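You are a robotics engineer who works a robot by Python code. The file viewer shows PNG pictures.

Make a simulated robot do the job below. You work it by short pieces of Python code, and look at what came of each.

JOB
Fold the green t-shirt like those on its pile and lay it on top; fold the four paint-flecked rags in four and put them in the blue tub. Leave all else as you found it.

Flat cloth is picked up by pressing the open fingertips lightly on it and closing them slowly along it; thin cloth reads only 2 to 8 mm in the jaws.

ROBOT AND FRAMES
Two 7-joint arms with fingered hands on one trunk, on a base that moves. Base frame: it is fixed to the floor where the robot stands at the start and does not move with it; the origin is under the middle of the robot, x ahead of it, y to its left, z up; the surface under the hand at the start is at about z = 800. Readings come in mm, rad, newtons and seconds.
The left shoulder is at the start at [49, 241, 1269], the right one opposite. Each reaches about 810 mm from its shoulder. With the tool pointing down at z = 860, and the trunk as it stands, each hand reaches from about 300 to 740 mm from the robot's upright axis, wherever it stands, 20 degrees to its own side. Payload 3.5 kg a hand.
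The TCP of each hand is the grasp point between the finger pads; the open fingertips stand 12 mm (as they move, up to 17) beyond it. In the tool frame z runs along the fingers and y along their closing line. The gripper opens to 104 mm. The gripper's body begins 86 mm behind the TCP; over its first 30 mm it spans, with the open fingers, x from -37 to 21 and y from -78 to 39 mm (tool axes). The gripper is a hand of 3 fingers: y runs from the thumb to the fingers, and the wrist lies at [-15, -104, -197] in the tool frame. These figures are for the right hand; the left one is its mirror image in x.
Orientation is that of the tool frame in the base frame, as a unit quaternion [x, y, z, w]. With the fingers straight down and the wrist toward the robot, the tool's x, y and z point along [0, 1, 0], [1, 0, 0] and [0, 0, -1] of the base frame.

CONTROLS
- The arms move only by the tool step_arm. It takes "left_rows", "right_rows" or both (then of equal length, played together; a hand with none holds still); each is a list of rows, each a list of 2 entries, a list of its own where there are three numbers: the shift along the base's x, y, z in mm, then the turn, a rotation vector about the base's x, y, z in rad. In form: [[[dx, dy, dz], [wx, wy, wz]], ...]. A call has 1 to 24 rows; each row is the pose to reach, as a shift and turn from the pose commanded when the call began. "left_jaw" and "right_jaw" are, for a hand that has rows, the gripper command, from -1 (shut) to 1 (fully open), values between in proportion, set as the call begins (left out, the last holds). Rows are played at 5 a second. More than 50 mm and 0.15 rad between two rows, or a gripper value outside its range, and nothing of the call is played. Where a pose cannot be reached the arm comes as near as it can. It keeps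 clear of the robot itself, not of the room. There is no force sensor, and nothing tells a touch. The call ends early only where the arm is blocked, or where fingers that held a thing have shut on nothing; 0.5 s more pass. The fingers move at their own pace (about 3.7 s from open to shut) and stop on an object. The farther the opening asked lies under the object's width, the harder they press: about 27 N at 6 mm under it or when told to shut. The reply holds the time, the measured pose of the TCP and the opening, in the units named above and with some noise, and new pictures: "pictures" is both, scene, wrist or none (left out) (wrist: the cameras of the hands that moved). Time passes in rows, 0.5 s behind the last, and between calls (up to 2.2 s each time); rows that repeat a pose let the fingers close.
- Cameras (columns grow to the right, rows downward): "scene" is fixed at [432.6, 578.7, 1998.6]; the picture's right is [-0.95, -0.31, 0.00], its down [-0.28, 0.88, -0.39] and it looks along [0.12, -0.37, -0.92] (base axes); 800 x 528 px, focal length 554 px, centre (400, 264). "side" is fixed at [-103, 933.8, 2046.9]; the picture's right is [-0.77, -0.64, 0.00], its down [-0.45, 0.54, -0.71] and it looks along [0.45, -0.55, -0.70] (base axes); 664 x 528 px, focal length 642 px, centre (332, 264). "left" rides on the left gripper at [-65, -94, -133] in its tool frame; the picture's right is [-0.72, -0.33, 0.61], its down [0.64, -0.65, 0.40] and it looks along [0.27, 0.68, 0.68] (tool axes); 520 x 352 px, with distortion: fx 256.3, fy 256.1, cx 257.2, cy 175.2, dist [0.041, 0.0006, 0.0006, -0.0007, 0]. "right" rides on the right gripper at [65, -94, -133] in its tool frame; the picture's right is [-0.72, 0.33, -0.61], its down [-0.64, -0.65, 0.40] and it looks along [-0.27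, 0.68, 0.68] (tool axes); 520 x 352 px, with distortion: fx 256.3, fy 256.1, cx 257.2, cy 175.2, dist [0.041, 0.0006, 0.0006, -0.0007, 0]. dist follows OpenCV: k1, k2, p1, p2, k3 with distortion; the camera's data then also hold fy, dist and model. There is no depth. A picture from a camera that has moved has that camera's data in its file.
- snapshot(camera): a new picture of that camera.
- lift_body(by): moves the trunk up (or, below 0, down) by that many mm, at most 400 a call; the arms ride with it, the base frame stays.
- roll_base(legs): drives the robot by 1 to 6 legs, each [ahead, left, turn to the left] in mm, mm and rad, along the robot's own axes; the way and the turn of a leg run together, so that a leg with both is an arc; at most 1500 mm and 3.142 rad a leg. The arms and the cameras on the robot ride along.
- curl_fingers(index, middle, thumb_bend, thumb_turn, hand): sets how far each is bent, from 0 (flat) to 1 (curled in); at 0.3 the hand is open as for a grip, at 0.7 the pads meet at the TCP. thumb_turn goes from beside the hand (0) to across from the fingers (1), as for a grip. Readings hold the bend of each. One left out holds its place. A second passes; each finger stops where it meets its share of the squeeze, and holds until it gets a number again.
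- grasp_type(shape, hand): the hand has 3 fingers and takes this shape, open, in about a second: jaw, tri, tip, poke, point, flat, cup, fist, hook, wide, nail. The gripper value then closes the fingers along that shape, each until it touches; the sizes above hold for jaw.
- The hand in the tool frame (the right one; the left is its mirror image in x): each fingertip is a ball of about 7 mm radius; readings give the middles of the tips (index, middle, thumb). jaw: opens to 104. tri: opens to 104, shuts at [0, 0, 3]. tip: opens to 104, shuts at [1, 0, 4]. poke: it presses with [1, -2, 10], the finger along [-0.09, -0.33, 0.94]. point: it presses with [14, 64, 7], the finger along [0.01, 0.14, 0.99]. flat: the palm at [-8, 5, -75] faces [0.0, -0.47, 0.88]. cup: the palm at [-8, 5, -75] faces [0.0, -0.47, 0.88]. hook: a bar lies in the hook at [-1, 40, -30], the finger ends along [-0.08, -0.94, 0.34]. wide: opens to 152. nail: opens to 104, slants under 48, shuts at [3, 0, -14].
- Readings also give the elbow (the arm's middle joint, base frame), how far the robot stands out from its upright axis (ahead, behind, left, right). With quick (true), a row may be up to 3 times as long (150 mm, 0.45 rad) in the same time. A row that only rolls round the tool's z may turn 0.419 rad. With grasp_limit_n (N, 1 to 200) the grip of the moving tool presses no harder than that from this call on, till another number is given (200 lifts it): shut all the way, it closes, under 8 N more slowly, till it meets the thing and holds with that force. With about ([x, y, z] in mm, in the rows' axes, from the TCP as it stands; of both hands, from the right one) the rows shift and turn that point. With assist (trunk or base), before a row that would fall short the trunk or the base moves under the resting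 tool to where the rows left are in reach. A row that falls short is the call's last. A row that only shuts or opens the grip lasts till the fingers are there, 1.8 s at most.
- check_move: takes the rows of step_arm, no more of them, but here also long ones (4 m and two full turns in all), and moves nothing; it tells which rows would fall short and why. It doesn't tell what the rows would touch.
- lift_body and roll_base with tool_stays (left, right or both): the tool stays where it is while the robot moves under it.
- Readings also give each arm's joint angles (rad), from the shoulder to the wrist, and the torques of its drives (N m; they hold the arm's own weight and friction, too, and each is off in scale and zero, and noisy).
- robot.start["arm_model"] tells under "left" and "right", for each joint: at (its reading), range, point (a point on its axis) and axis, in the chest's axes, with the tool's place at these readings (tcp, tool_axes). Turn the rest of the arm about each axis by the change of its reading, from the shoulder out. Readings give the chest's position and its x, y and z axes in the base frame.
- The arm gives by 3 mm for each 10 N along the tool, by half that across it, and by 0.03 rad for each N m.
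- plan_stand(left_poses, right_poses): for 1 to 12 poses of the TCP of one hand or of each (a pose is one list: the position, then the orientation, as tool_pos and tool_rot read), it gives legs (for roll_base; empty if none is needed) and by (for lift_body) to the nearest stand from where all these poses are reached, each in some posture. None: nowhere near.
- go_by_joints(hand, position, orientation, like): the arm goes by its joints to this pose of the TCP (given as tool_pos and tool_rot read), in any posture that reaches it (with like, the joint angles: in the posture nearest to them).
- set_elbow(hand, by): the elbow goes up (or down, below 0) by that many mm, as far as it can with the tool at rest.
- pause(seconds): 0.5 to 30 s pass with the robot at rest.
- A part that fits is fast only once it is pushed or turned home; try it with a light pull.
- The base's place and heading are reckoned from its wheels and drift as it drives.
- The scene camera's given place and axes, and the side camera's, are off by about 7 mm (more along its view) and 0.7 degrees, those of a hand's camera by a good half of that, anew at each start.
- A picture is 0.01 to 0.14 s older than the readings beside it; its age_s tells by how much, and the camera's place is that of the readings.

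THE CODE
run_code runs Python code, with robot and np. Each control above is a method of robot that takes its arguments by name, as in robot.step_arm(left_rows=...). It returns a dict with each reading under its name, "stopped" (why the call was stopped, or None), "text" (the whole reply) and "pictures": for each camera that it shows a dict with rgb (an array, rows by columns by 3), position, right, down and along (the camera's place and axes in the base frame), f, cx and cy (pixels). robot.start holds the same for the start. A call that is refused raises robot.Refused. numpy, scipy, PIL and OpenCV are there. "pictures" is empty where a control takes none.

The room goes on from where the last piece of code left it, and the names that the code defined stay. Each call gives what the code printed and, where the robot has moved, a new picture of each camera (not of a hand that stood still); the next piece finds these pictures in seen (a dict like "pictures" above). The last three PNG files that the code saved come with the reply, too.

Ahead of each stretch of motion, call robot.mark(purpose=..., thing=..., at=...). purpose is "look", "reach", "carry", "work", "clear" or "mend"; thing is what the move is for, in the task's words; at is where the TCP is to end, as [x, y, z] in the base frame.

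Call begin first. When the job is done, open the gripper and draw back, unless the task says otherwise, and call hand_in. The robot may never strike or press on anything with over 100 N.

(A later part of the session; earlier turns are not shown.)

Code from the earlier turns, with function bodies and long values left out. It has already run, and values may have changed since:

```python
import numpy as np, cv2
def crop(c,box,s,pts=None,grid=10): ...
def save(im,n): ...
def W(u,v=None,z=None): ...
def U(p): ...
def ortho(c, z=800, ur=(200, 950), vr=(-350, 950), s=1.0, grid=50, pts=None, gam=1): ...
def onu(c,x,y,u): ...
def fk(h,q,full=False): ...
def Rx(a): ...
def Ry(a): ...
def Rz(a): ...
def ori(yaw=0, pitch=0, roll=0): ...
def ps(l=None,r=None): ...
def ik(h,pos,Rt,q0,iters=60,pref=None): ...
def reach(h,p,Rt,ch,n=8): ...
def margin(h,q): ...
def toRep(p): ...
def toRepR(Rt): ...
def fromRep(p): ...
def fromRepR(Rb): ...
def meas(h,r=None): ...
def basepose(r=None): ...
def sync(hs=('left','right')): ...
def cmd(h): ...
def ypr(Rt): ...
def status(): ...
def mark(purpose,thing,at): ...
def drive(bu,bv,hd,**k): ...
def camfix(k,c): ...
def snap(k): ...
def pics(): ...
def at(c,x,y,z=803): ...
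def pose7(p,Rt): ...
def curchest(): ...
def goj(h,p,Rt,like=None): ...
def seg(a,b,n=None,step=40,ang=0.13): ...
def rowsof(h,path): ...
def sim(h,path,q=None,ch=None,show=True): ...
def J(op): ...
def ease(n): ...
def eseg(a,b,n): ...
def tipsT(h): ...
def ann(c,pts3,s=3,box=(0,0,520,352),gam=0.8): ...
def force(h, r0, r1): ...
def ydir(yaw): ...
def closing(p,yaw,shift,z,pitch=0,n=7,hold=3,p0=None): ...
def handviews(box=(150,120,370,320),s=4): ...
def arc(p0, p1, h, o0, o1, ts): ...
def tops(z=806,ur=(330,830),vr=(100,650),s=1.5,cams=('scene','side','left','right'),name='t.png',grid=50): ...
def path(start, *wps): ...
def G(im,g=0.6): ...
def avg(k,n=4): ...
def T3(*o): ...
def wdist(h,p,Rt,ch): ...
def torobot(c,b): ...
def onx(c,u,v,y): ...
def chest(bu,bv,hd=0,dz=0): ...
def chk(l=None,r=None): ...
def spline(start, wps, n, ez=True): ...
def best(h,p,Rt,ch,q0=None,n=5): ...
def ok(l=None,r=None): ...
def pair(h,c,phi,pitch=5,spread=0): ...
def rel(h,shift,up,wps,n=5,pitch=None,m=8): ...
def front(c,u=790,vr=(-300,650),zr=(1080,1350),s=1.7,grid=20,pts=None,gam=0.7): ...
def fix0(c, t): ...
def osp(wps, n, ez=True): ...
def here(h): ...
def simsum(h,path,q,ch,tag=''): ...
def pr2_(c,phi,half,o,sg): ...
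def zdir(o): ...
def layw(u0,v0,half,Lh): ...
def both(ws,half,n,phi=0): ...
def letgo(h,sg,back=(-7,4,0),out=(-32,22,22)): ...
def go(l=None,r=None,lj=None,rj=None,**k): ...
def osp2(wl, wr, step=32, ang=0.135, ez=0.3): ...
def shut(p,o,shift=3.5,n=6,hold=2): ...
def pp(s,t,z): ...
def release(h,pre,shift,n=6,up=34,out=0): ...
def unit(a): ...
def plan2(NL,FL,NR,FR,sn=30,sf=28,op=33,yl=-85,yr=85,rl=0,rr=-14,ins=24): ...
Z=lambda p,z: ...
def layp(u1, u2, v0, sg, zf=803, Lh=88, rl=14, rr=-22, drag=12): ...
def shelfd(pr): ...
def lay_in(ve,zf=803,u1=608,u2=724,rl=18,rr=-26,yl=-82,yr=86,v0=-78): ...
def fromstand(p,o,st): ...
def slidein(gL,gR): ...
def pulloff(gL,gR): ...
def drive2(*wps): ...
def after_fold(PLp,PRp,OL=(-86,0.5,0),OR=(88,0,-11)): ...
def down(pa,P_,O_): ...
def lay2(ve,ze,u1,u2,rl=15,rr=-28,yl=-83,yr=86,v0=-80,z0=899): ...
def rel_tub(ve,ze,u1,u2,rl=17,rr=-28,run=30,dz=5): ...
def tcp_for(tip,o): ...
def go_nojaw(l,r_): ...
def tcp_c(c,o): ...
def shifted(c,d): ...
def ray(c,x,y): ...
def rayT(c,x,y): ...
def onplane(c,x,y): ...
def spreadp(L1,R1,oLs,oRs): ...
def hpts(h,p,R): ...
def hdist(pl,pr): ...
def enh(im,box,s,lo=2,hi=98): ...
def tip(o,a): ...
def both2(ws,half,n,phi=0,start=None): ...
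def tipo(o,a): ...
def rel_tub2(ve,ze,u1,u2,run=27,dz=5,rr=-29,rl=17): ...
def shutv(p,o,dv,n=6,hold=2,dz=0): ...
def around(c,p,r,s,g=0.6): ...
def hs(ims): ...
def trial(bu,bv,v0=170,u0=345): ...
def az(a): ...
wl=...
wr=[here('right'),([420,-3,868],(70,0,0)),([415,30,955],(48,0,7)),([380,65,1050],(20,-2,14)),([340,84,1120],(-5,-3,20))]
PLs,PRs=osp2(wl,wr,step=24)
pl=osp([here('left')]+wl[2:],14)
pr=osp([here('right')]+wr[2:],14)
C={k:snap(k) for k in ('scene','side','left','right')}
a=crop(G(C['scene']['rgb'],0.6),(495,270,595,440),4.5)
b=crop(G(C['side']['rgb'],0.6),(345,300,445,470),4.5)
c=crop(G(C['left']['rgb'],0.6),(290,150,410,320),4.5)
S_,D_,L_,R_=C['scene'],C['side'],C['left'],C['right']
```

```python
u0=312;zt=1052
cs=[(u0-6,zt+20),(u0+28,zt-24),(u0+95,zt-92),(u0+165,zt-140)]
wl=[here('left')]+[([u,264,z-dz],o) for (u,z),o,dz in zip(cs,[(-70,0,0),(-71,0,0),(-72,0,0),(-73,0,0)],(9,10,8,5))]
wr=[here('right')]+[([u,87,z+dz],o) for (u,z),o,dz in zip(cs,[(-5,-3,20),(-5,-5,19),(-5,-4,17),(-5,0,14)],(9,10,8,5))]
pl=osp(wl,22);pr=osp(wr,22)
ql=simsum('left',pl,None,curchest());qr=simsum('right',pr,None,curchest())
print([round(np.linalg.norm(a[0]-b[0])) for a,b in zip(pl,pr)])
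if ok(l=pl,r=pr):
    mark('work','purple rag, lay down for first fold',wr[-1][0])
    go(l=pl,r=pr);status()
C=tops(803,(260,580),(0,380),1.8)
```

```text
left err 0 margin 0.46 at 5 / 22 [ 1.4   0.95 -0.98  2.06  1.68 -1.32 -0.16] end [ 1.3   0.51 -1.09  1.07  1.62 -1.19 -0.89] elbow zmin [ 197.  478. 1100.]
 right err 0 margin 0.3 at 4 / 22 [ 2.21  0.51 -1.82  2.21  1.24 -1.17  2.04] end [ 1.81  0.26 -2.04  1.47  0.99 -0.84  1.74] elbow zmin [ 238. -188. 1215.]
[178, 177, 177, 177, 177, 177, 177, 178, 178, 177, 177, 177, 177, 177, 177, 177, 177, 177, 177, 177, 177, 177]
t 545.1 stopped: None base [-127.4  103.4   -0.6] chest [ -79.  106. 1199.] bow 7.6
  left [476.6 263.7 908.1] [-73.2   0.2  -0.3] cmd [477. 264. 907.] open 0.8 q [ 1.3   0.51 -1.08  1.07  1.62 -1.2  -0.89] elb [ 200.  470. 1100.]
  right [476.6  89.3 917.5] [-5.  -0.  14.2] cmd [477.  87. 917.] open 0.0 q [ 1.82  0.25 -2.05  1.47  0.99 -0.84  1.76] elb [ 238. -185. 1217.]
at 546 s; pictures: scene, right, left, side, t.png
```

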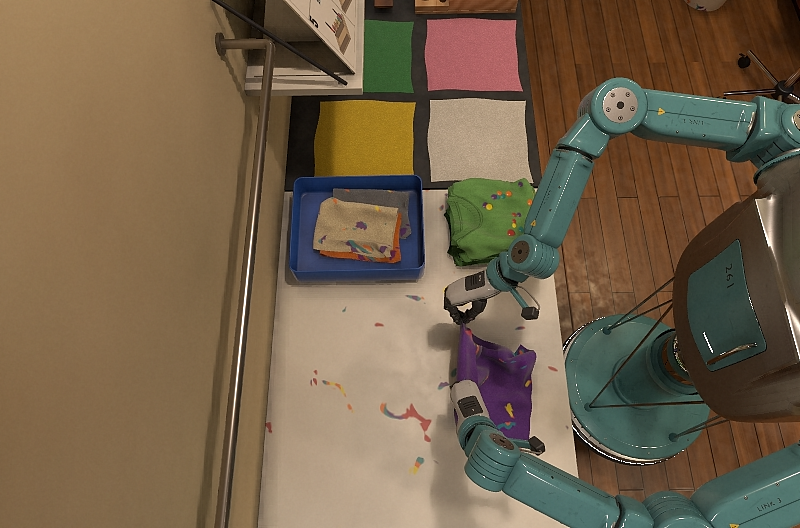

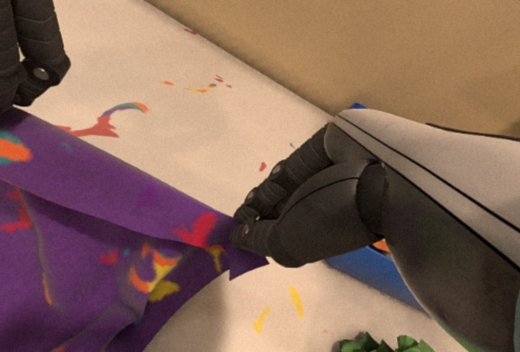

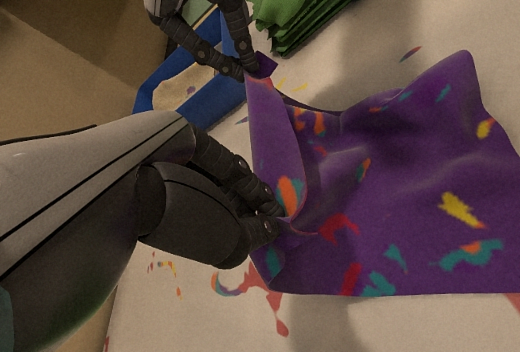

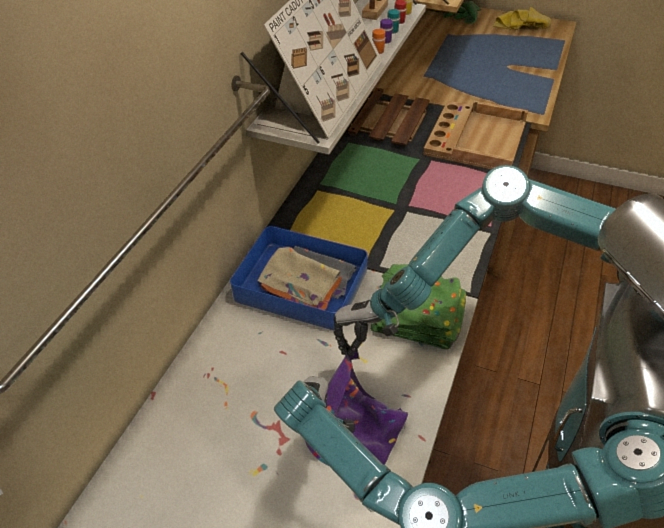

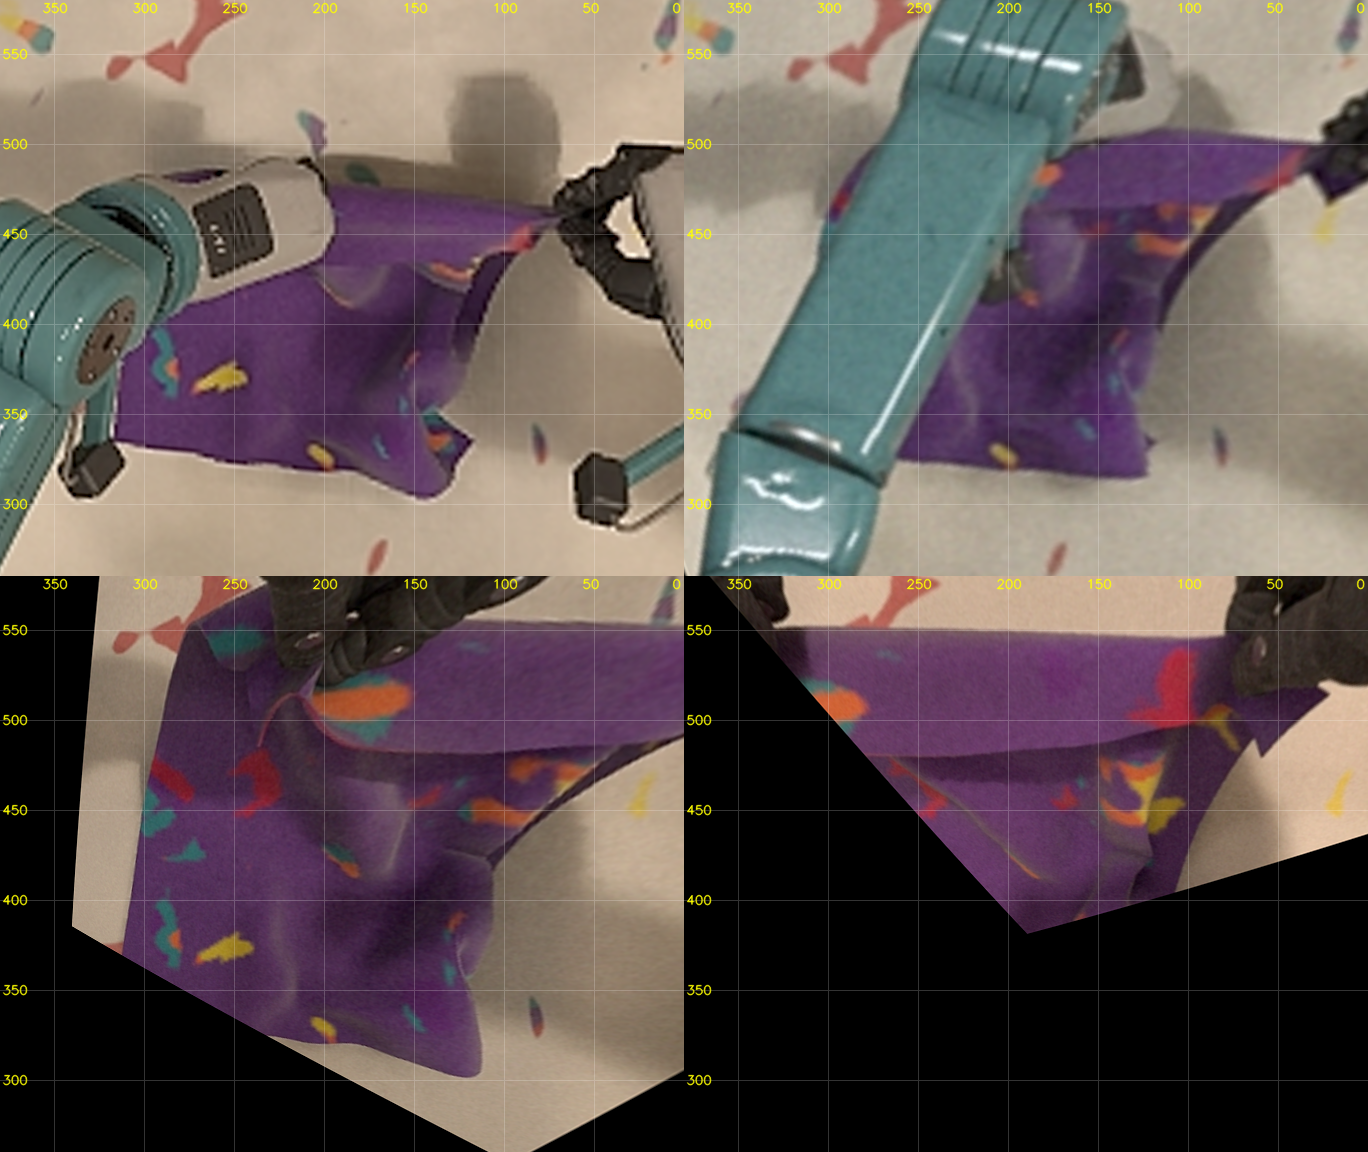

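```python
for oh in ((-5,0,-8),(0,10,-10),(5,15,-15),(0,15,-20)):
    wl=[here('left'),([420,264,985],(-72,0,0)),([345,264,1062],(-70,0,0)),([318,264,1085],(-70,0,0))]
    wr=[here('right'),([420,88,995],tuple((np.array(oh)+[-5,0,14])/2)),([345,88,1076],oh),([318,88,1098],oh)]
    pl=osp(wl,11);pr=osp(wr,11)
    print(oh,min(hdist(pl,pr)),ok(l=pl,r=pr));simsum('right',pr,None,curchest())
```

```text
(-5, 0, -8) 128 True
 right err 0 margin 0.52 at 0 / 11 [ 1.85  0.25 -2.05  1.51  1.01 -0.88  1.75] end [ 2.34  0.17 -1.85  1.92  1.5  -1.47  1.74] elbow zmin [ 237. -186. 1228.]
(0, 10, -10) 128 True
 right err 0 margin 0.46 at 10 / 11 [ 2.36  0.15 -1.87  2.05  1.32 -1.49  1.84] end [ 2.36  0.15 -1.87  2.05  1.32 -1.49  1.84] elbow zmin [ 237. -187. 1227.]
(5, 15, -15) 120 True
 right err 0 margin 0.41 at 10 / 11 [ 2.38  0.11 -1.9   2.1   1.23 -1.53  1.85] end [ 2.38  0.11 -1.9   2.1   1.23 -1.53  1.85] elbow zmin [ 237. -186. 1228.]
(0, 15, -20) 117 True
 right err 0 margin 0.37 at 10 / 11 [ 2.37  0.01 -1.9   2.    1.31 -1.64  1.84] end [ 2.37  0.01 -1.9   2.    1.31 -1.64  1.84] elbow zmin [ 237. -185. 1228.]
at 546 s; pictures: scene, side
```

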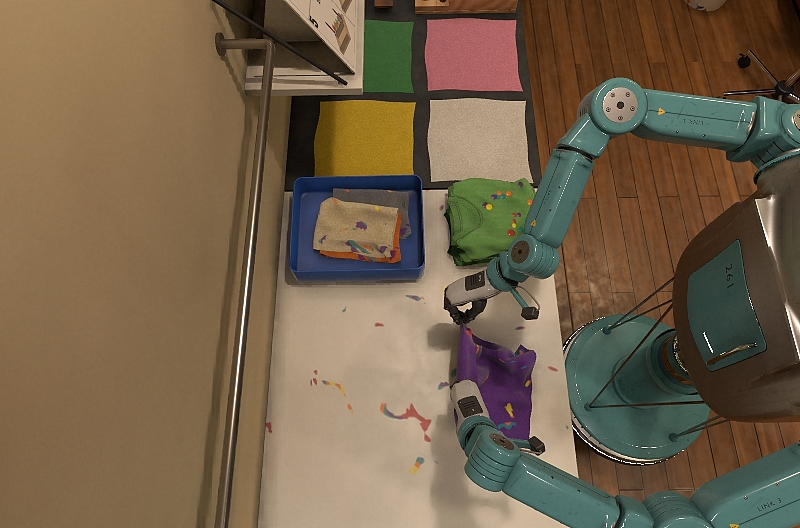

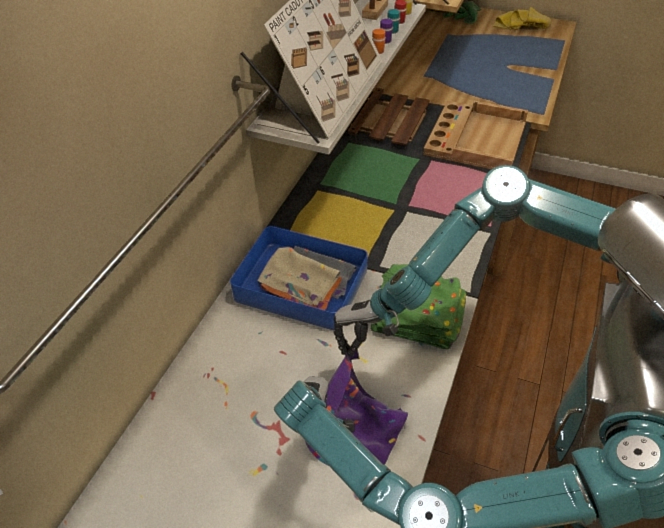

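```python
oh=(0,8,-16)
wl=[here('left'),([420,264,985],(-72,0,0)),([345,264,1064],(-70,0,0)),([320,264,1090],(-70,0,0))]
wr=[here('right'),([420,91,995],(-3,4,-3)),([345,93,1077],(0,8,-14)),([320,93,1102],oh)]
pl=osp(wl,12);pr=osp(wr,12)
if ok(l=pl,r=pr):
    mark('mend','purple rag, shake out the pleat',wr[-1][0])
    go(l=pl,r=pr);status()
```

```text
t 548.4 stopped: None base [-127.4  103.4   -0.6] chest [ -79.  106. 1199.] bow 7.6
  left [ 319.   264.1 1089.6] [-70.3  -0.   -0.1] cmd [ 320.  264. 1090.] open 0.1 q [ 1.48  0.9  -0.96  1.97  1.72 -1.38 -0.18] elb [ 146.  567. 1166.]
  right [ 319.1   93.8 1102. ] [ -0.1   8.2 -16. ] cmd [ 320.   93. 1102.] open 0.0 q [ 2.37  0.07 -1.87  1.94  1.4  -1.54  1.75] elb [ 183. -129. 1377.]
at 549 s; pictures: scene, right, left, side
```

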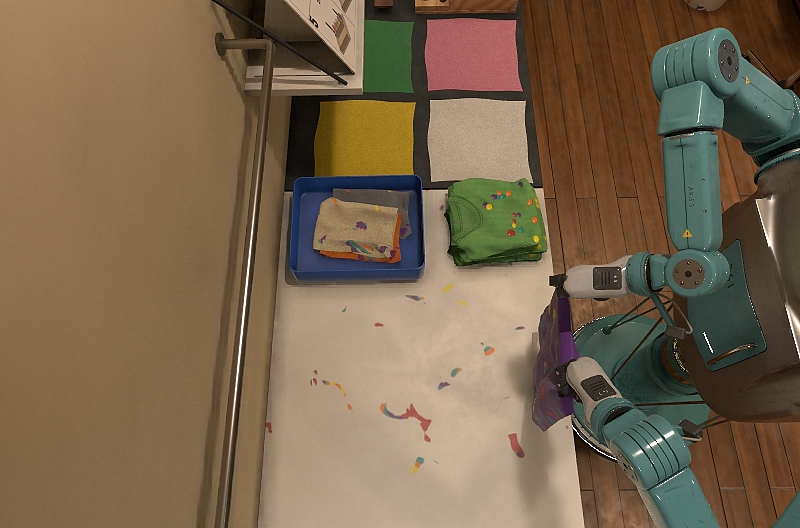

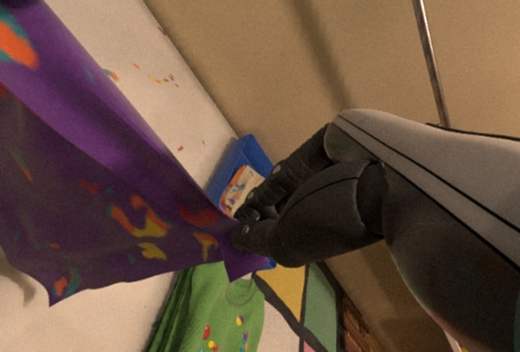

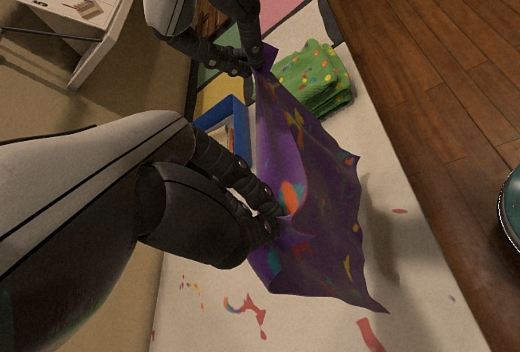

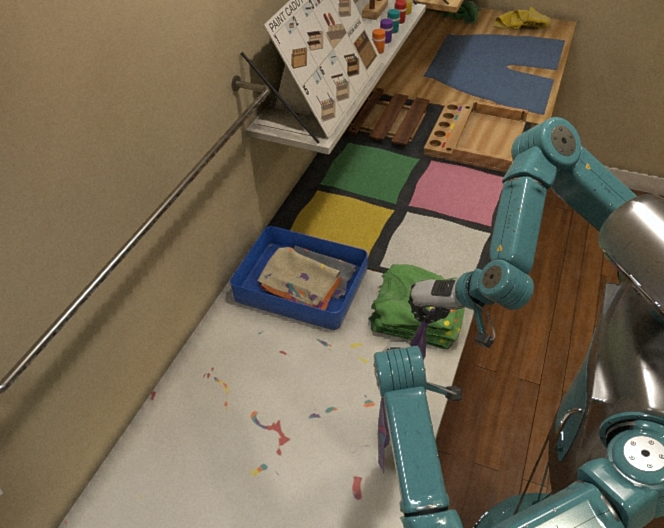

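```python
C={k:snap(k) for k in ('scene','side','left','right')}
a=crop(G(C['scene']['rgb'],0.6),(500,270,600,440),4.5)
b=crop(G(C['side']['rgb'],0.6),(350,300,450,470),4.5)
c=crop(G(C['left']['rgb'],0.6),(250,50,420,330),2.75)
save(np.hstack([a,b,c[:765]]),'a.png')
save(crop(G(C['right']['rgb'],0.6),(0,130,320,352),4),'b.png')
```

```text
at 550 s; pictures: a.png, b.png
```

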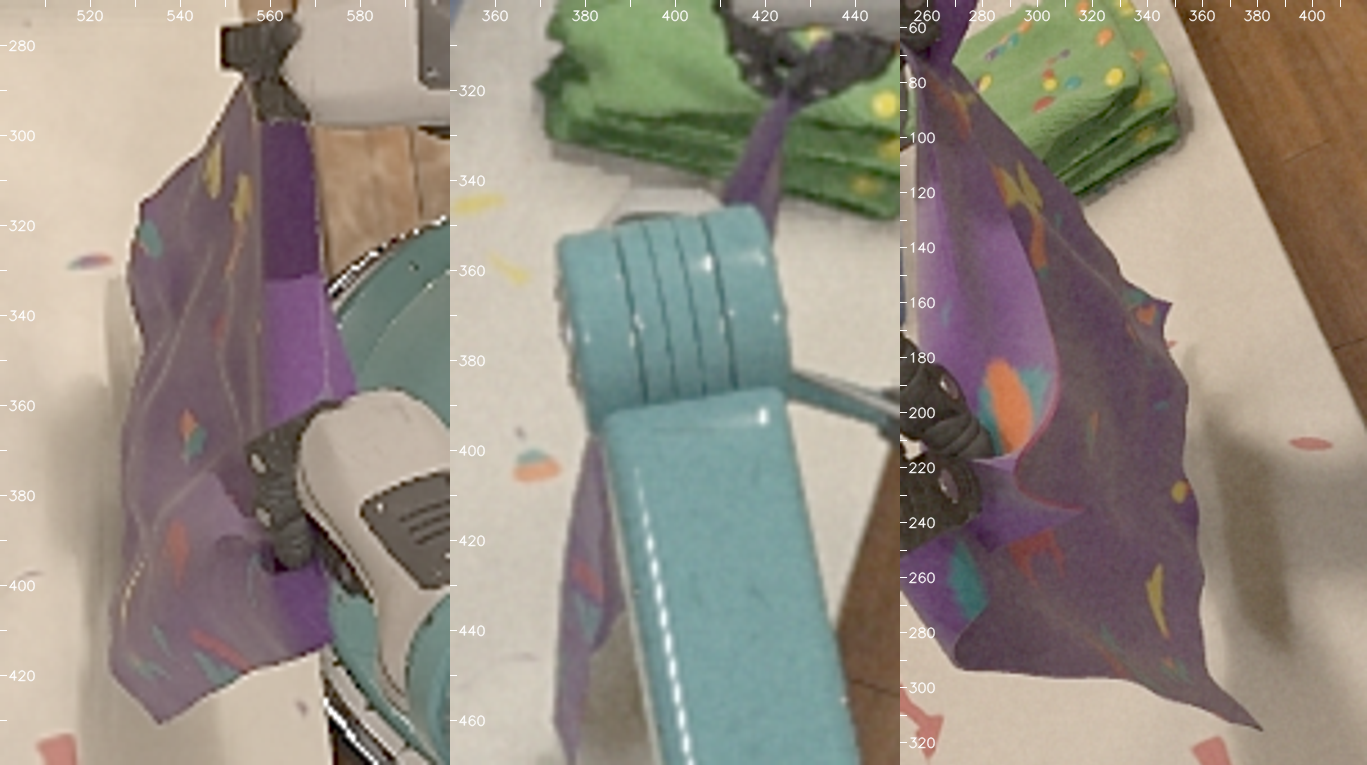

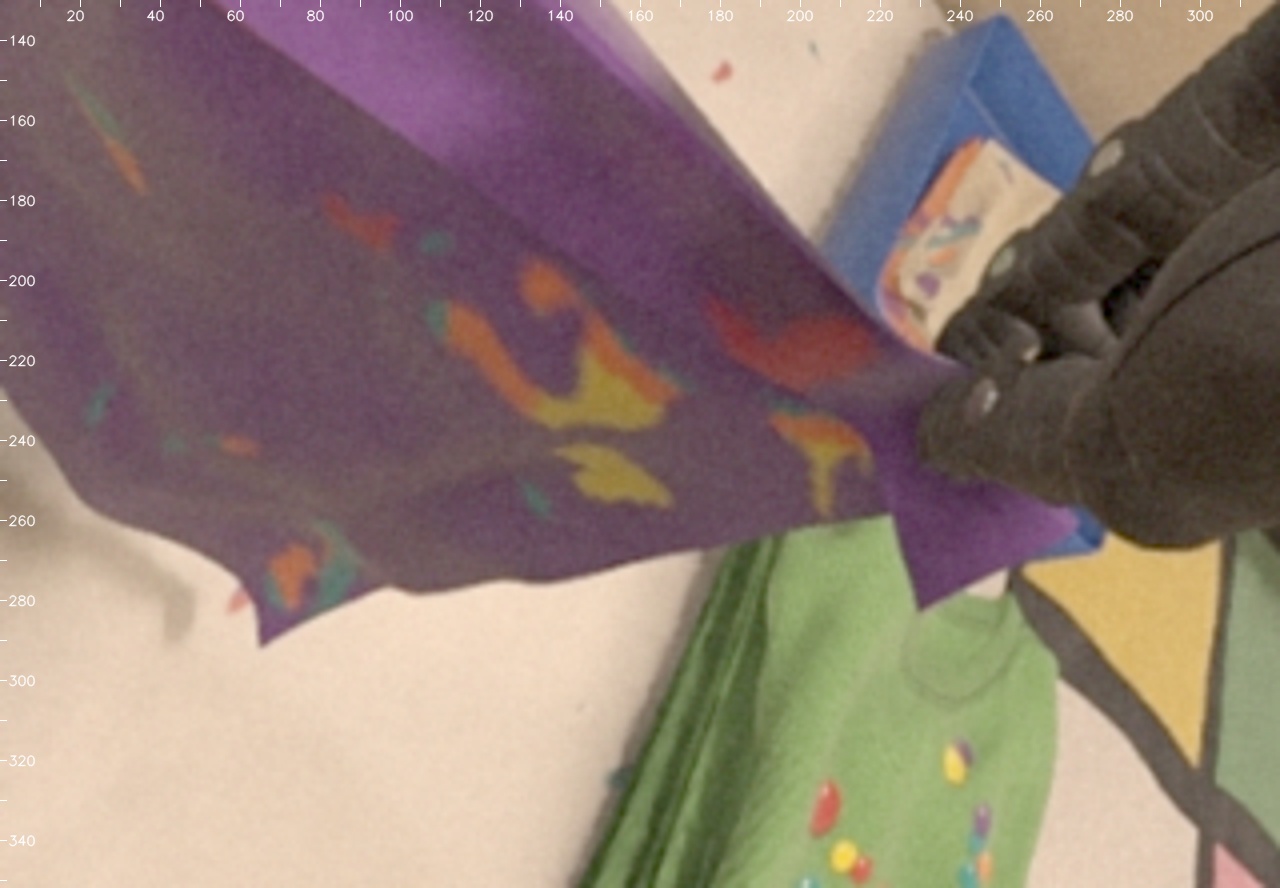

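```python
S_,D_,L_,R_=C['scene'],C['side'],C['left'],C['right']
LLc=T3((S_,536,431),(L_,382,316));LRc=T3((L_,349,160),(R_,65,292));print(LLc,LRc,T3((L_,355,190),(R_,22,255)))
u0=326;zt=1050
cs=[(u0+2,zt+8),(u0+32,zt-26),(u0+97,zt-92),(u0+165,zt-142)]
wl=[here('left')]+[([u,264,z-dz],o) for (u,z),o,dz in zip(cs,[(-70,0,0),(-71,0,0),(-72,0,0),(-73,0,0)],(7,7,6,4))]
wr=[here('right')]+[([u,93,z+dz],o) for (u,z),o,dz in zip(cs,[(0,6,-16),(0,4,-16),(0,2,-15),(0,2,-14)],(7,7,6,4))]
pl=osp(wl,20);pr=osp(wr,20)
ql=simsum('left',pl,None,curchest());qr=simsum('right',pr,None,curchest())
if np.linalg.norm(LLc[0]-LRc[0])>215 and abs(LLc[0][2]-LRc[0][2])<25 and ok(l=pl,r=pr):
    mark('work','purple rag, lay down for first fold',wr[-1][0])
    go(l=pl,r=pr);status()
    C=tops(803,(280,580),(0,380),1.8)
```

```text
(array([328.7, 304.3, 847.7]), [0.7, 0.7]) (array([309.5,  71.9, 835.1]), [0.2, 0.2]) (array([314.5, 133.4, 843.4]), [0.9, 0.9])
 left err 0 margin 0.53 at 1 / 20 [ 1.44  0.91 -0.98  1.98  1.69 -1.35 -0.19] end [ 1.32  0.45 -1.09  0.95  1.63 -1.2  -0.96] elbow zmin [ 200.  472. 1102.]
 right err 0 margin 0.31 at 19 / 20 [ 1.83 -0.09 -2.16  1.14  1.17 -1.1   1.39] end [ 1.83 -0.09 -2.16  1.14  1.17 -1.1   1.39] elbow zmin [ 238.  -86. 1219.]
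t 556.7 stopped: None base [-127.4  103.4   -0.6] chest [ -80.  106. 1200.] bow 7.6
  left [490.2 263.8 904.2] [-72.8   0.1   0.1] cmd [491. 264. 904.] open 0.1 q [ 1.32  0.46 -1.09  0.96  1.63 -1.2  -0.95] elb [ 208.  456. 1103.]
  right [490.6  93.4 912.1] [  0.   2. -14.] cmd [491.  93. 912.] open 0.0 q [ 1.73 -0.04 -1.98  1.13  1.01 -1.21  1.33] elb [ 240.  -99. 1195.]
at 557 s; pictures: scene, right, left, side, t.png
```

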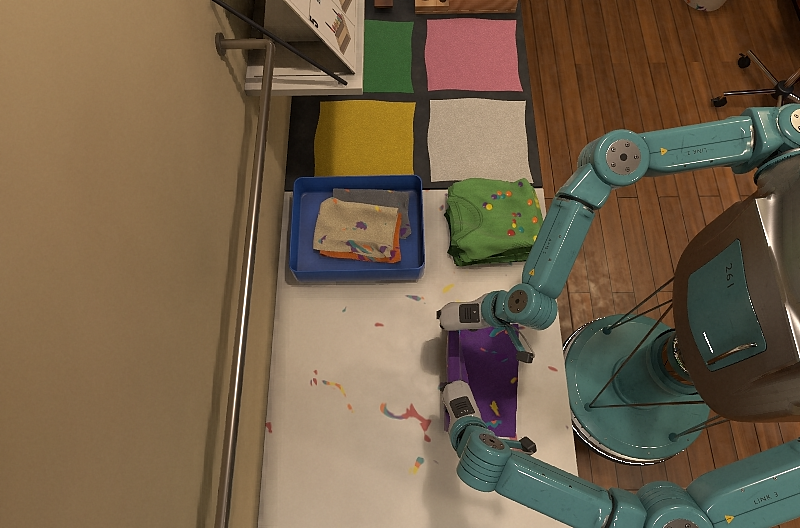

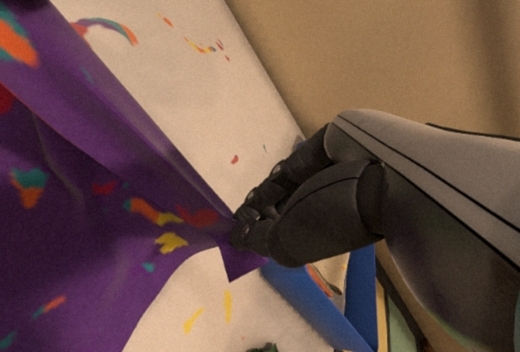

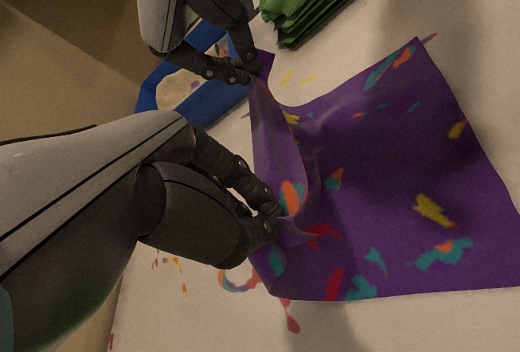

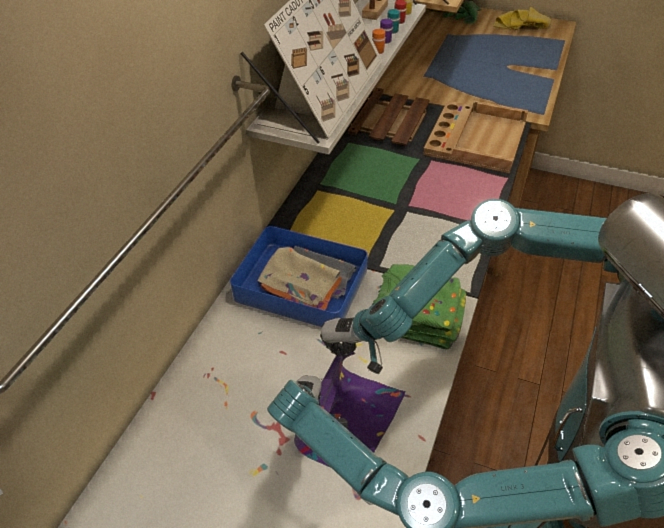

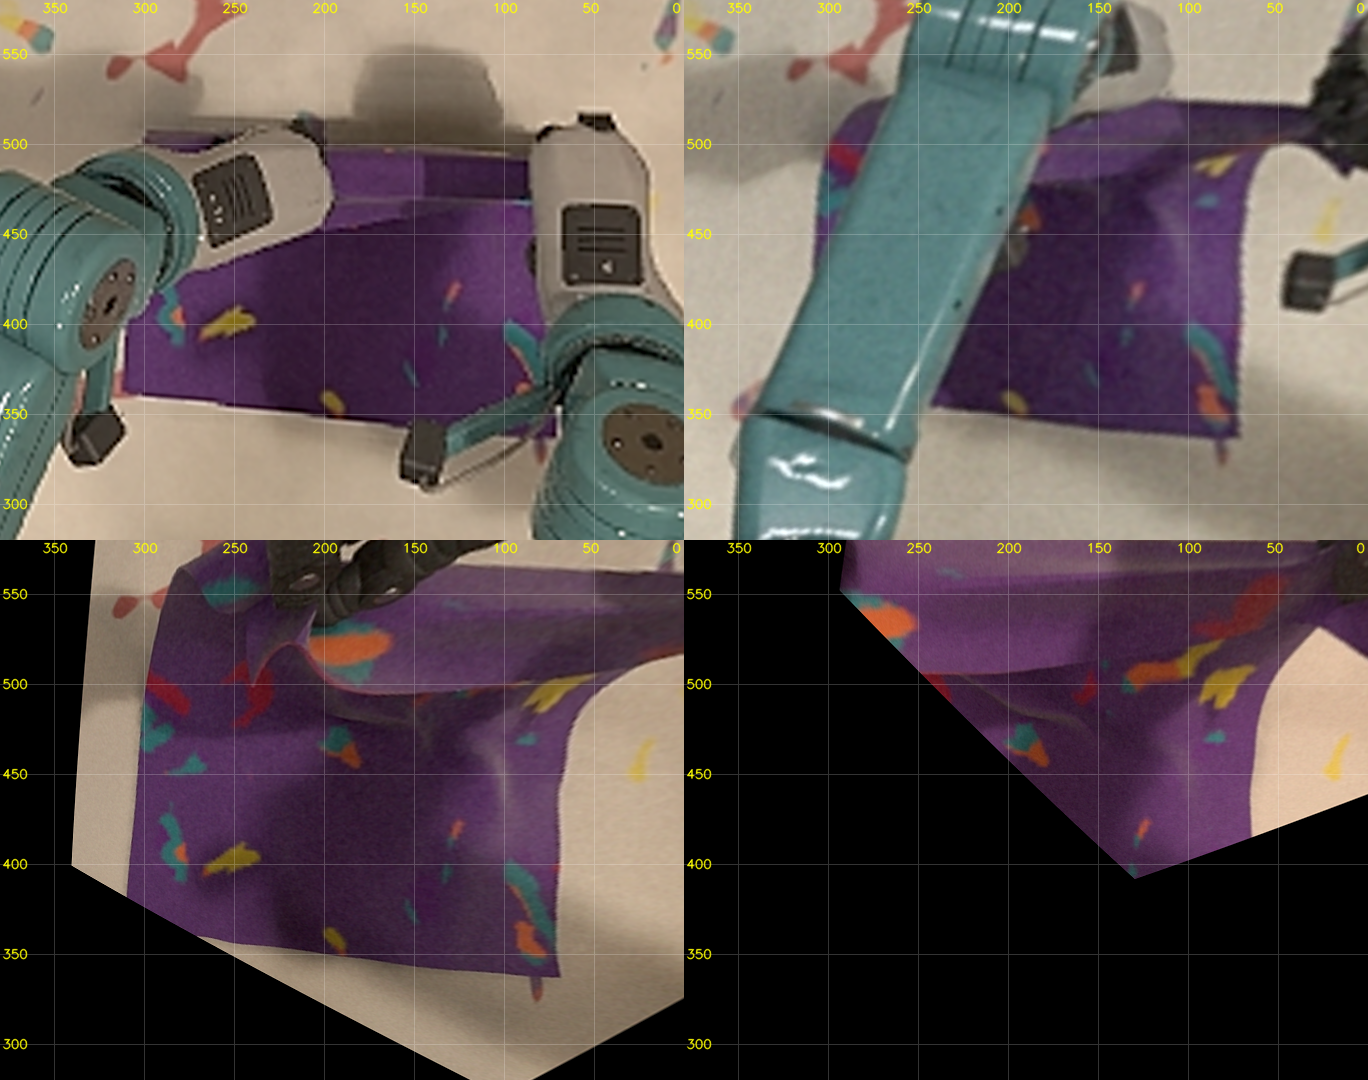

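```python
import inspect
status()
```

```text
t 556.7 stopped: None base [-127.4  103.4   -0.6] chest [ -80.  106. 1200.] bow 7.6
  left [490.2 263.8 904.2] [-72.8   0.1   0.1] cmd [491. 264. 904.] open 0.1 q [ 1.32  0.46 -1.09  0.96  1.63 -1.2  -0.95] elb [ 208.  456. 1103.]
  right [490.6  93.4 912.1] [  0.   2. -14.] cmd [491.  93. 912.] open 0.0 q [ 1.73 -0.04 -1.98  1.13  1.01 -1.21  1.33] elb [ 240.  -99. 1195.]
at 557 s; pictures: none, as the robot has not moved
```

```python
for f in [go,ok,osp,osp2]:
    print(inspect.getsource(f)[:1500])
C=tops(803,(280,620),(0,400),1.6)
save(hs([G(C['left']['rgb'],0.8),G(C['right']['rgb'],0.8)]),'w.png')
save(hs([C['scene']['rgb'],C['side']['rgb']]),'s.png')
```

```text
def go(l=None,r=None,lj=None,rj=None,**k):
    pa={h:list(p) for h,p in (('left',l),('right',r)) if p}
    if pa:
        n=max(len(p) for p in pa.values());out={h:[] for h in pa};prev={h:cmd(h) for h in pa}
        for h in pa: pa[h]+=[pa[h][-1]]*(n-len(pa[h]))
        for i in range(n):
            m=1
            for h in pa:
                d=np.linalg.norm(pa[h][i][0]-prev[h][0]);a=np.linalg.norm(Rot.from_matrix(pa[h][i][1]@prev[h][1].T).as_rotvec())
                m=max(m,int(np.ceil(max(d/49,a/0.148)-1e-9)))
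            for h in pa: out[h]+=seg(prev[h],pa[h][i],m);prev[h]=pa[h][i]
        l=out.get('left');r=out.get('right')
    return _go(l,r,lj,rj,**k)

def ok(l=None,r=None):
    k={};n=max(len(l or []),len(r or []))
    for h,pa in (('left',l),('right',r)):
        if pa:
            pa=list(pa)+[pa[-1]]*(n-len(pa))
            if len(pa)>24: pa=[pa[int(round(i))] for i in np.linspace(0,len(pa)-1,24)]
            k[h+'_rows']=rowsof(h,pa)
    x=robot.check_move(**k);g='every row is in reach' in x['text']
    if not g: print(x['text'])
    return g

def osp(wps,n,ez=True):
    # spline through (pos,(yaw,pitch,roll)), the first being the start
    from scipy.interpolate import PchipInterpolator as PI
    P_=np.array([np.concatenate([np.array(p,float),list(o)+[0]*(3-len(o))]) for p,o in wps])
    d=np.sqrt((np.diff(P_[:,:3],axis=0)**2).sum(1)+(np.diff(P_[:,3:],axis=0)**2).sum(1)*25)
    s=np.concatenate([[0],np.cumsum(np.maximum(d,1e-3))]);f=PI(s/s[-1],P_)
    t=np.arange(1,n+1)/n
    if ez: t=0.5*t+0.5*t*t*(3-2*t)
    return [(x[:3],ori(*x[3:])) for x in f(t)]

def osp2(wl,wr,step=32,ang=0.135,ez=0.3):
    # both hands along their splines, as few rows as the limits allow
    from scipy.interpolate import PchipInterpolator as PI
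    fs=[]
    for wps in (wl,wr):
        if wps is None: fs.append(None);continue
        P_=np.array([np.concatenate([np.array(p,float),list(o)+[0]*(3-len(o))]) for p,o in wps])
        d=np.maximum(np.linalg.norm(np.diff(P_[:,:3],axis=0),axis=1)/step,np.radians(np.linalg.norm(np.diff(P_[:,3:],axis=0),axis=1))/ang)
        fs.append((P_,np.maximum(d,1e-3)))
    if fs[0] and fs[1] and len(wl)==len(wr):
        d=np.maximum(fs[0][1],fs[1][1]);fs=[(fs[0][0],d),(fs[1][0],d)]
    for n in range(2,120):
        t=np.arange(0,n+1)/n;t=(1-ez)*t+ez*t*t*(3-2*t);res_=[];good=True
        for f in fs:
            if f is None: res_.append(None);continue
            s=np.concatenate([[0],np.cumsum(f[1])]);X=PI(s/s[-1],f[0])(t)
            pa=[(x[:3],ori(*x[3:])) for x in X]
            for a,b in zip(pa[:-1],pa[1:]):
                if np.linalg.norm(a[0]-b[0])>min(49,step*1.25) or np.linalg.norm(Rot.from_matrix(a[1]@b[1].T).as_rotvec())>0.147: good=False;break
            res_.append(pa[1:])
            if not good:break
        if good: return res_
at 557 s; pictures: t.png, w.png, s.png
```

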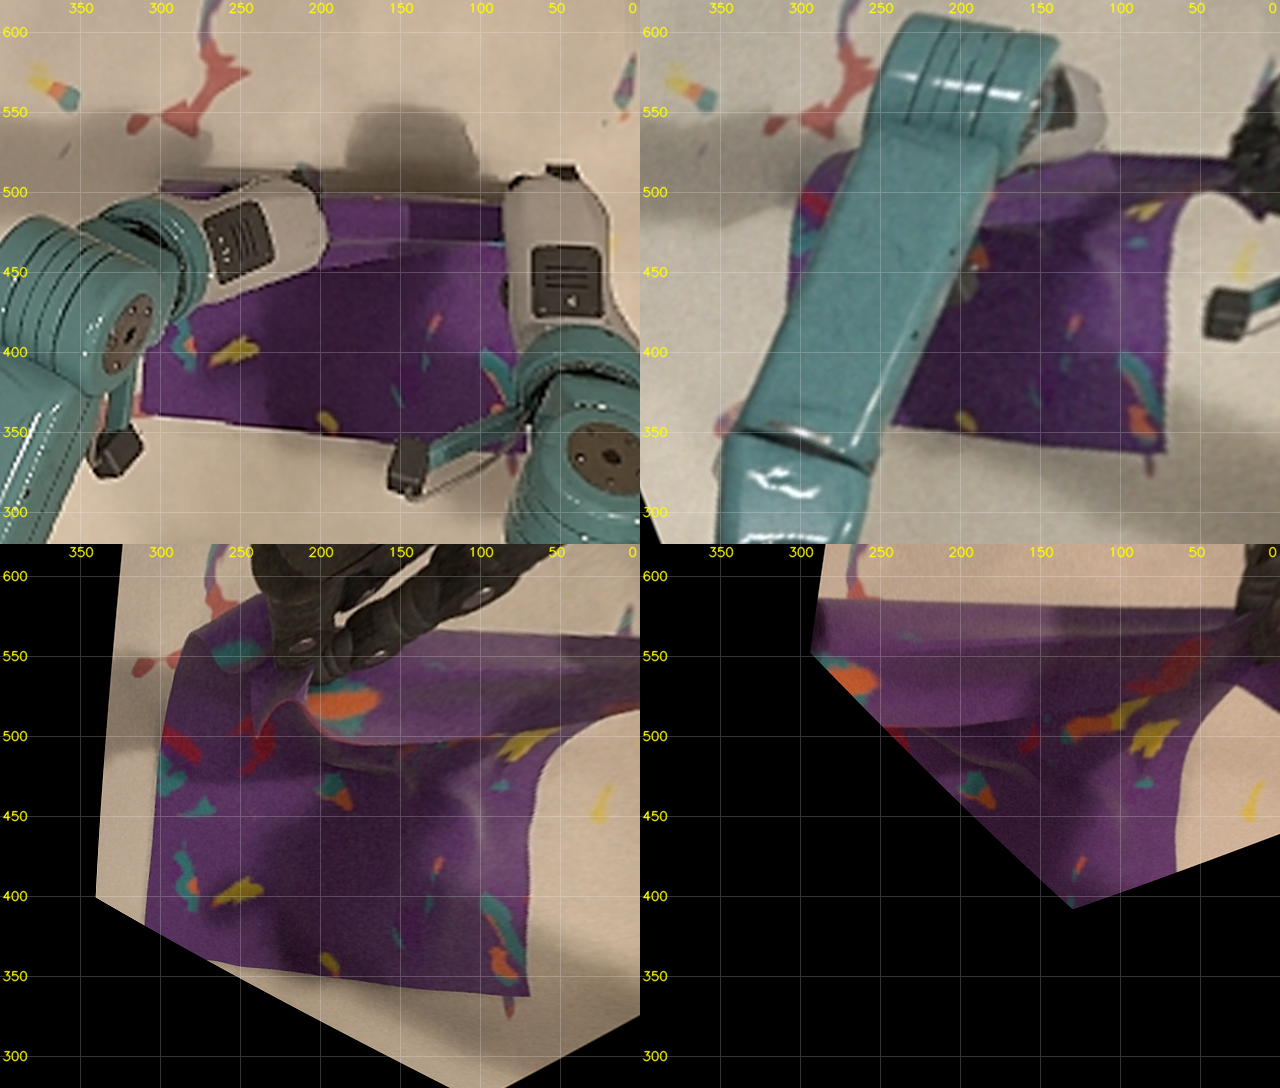

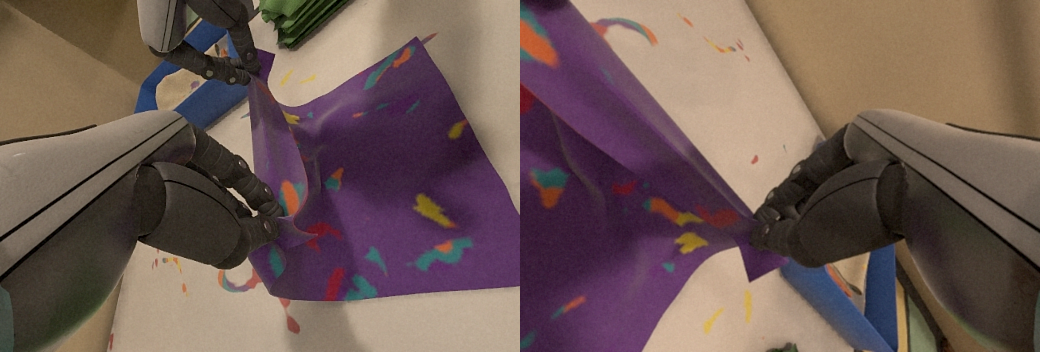

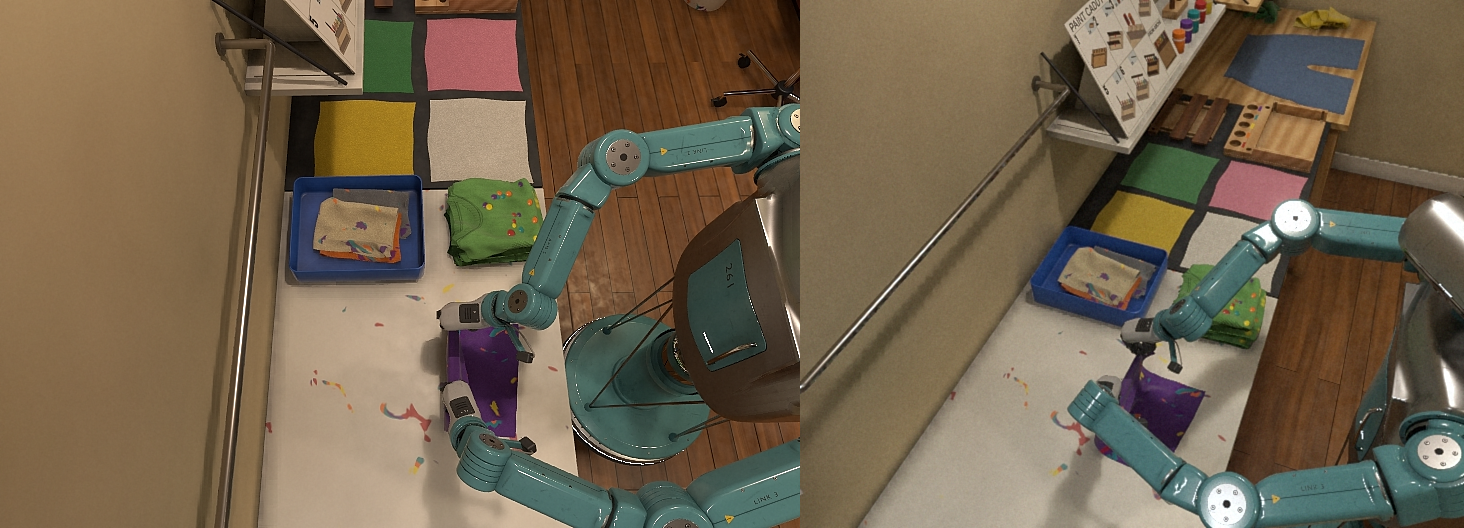

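```python
wl=[here('left'),([458,267,884],(-79,0,0)),([428,270,854],(-85,0,0))]
wr=[here('right'),([432,97,898],(-1,2,-13)),([392,101,862],(-3,3,-11))]
pl,pr=osp2(wl,wr,step=14)
print(len(pl),ok(pl,pr),hdist(pl,pr),[round(float(np.linalg.norm(a[0]-b[0]))) for a,b in zip(pl,pr)])
mark('work','purple rag',wl[-1][0])
go(pl,pr);status()
C=tops(803,(280,620),(0,400),1.6)
save(hs([G(C['left']['rgb'],0.8),G(C['right']['rgb'],0.8)]),'w.png')
```

```text
8 True [118, 117, 116, 116, 116, 116, 116, 117] [171, 171, 172, 172, 173, 173, 173, 173]
t 558.7 stopped: None base [-127.4  103.4   -0.7] chest [ -79.  106. 1199.] bow 7.6
  left [428.2 269.2 854.1] [-84.8  -0.2   0.2] cmd [428. 270. 854.] open 0.0 q [ 1.16  0.57 -1.09  1.19  1.65 -1.21 -1.08] elb [ 178.  488. 1071.]
  right [391.5 101.3 862. ] [ -2.8   3.2 -11. ] cmd [392. 101. 862.] open 0.0 q [ 1.69  0.02 -2.04  1.56  0.84 -1.38  1.77] elb [ 242. -118. 1179.]
at 559 s; pictures: scene, right, left, side, t.png, w.png
```

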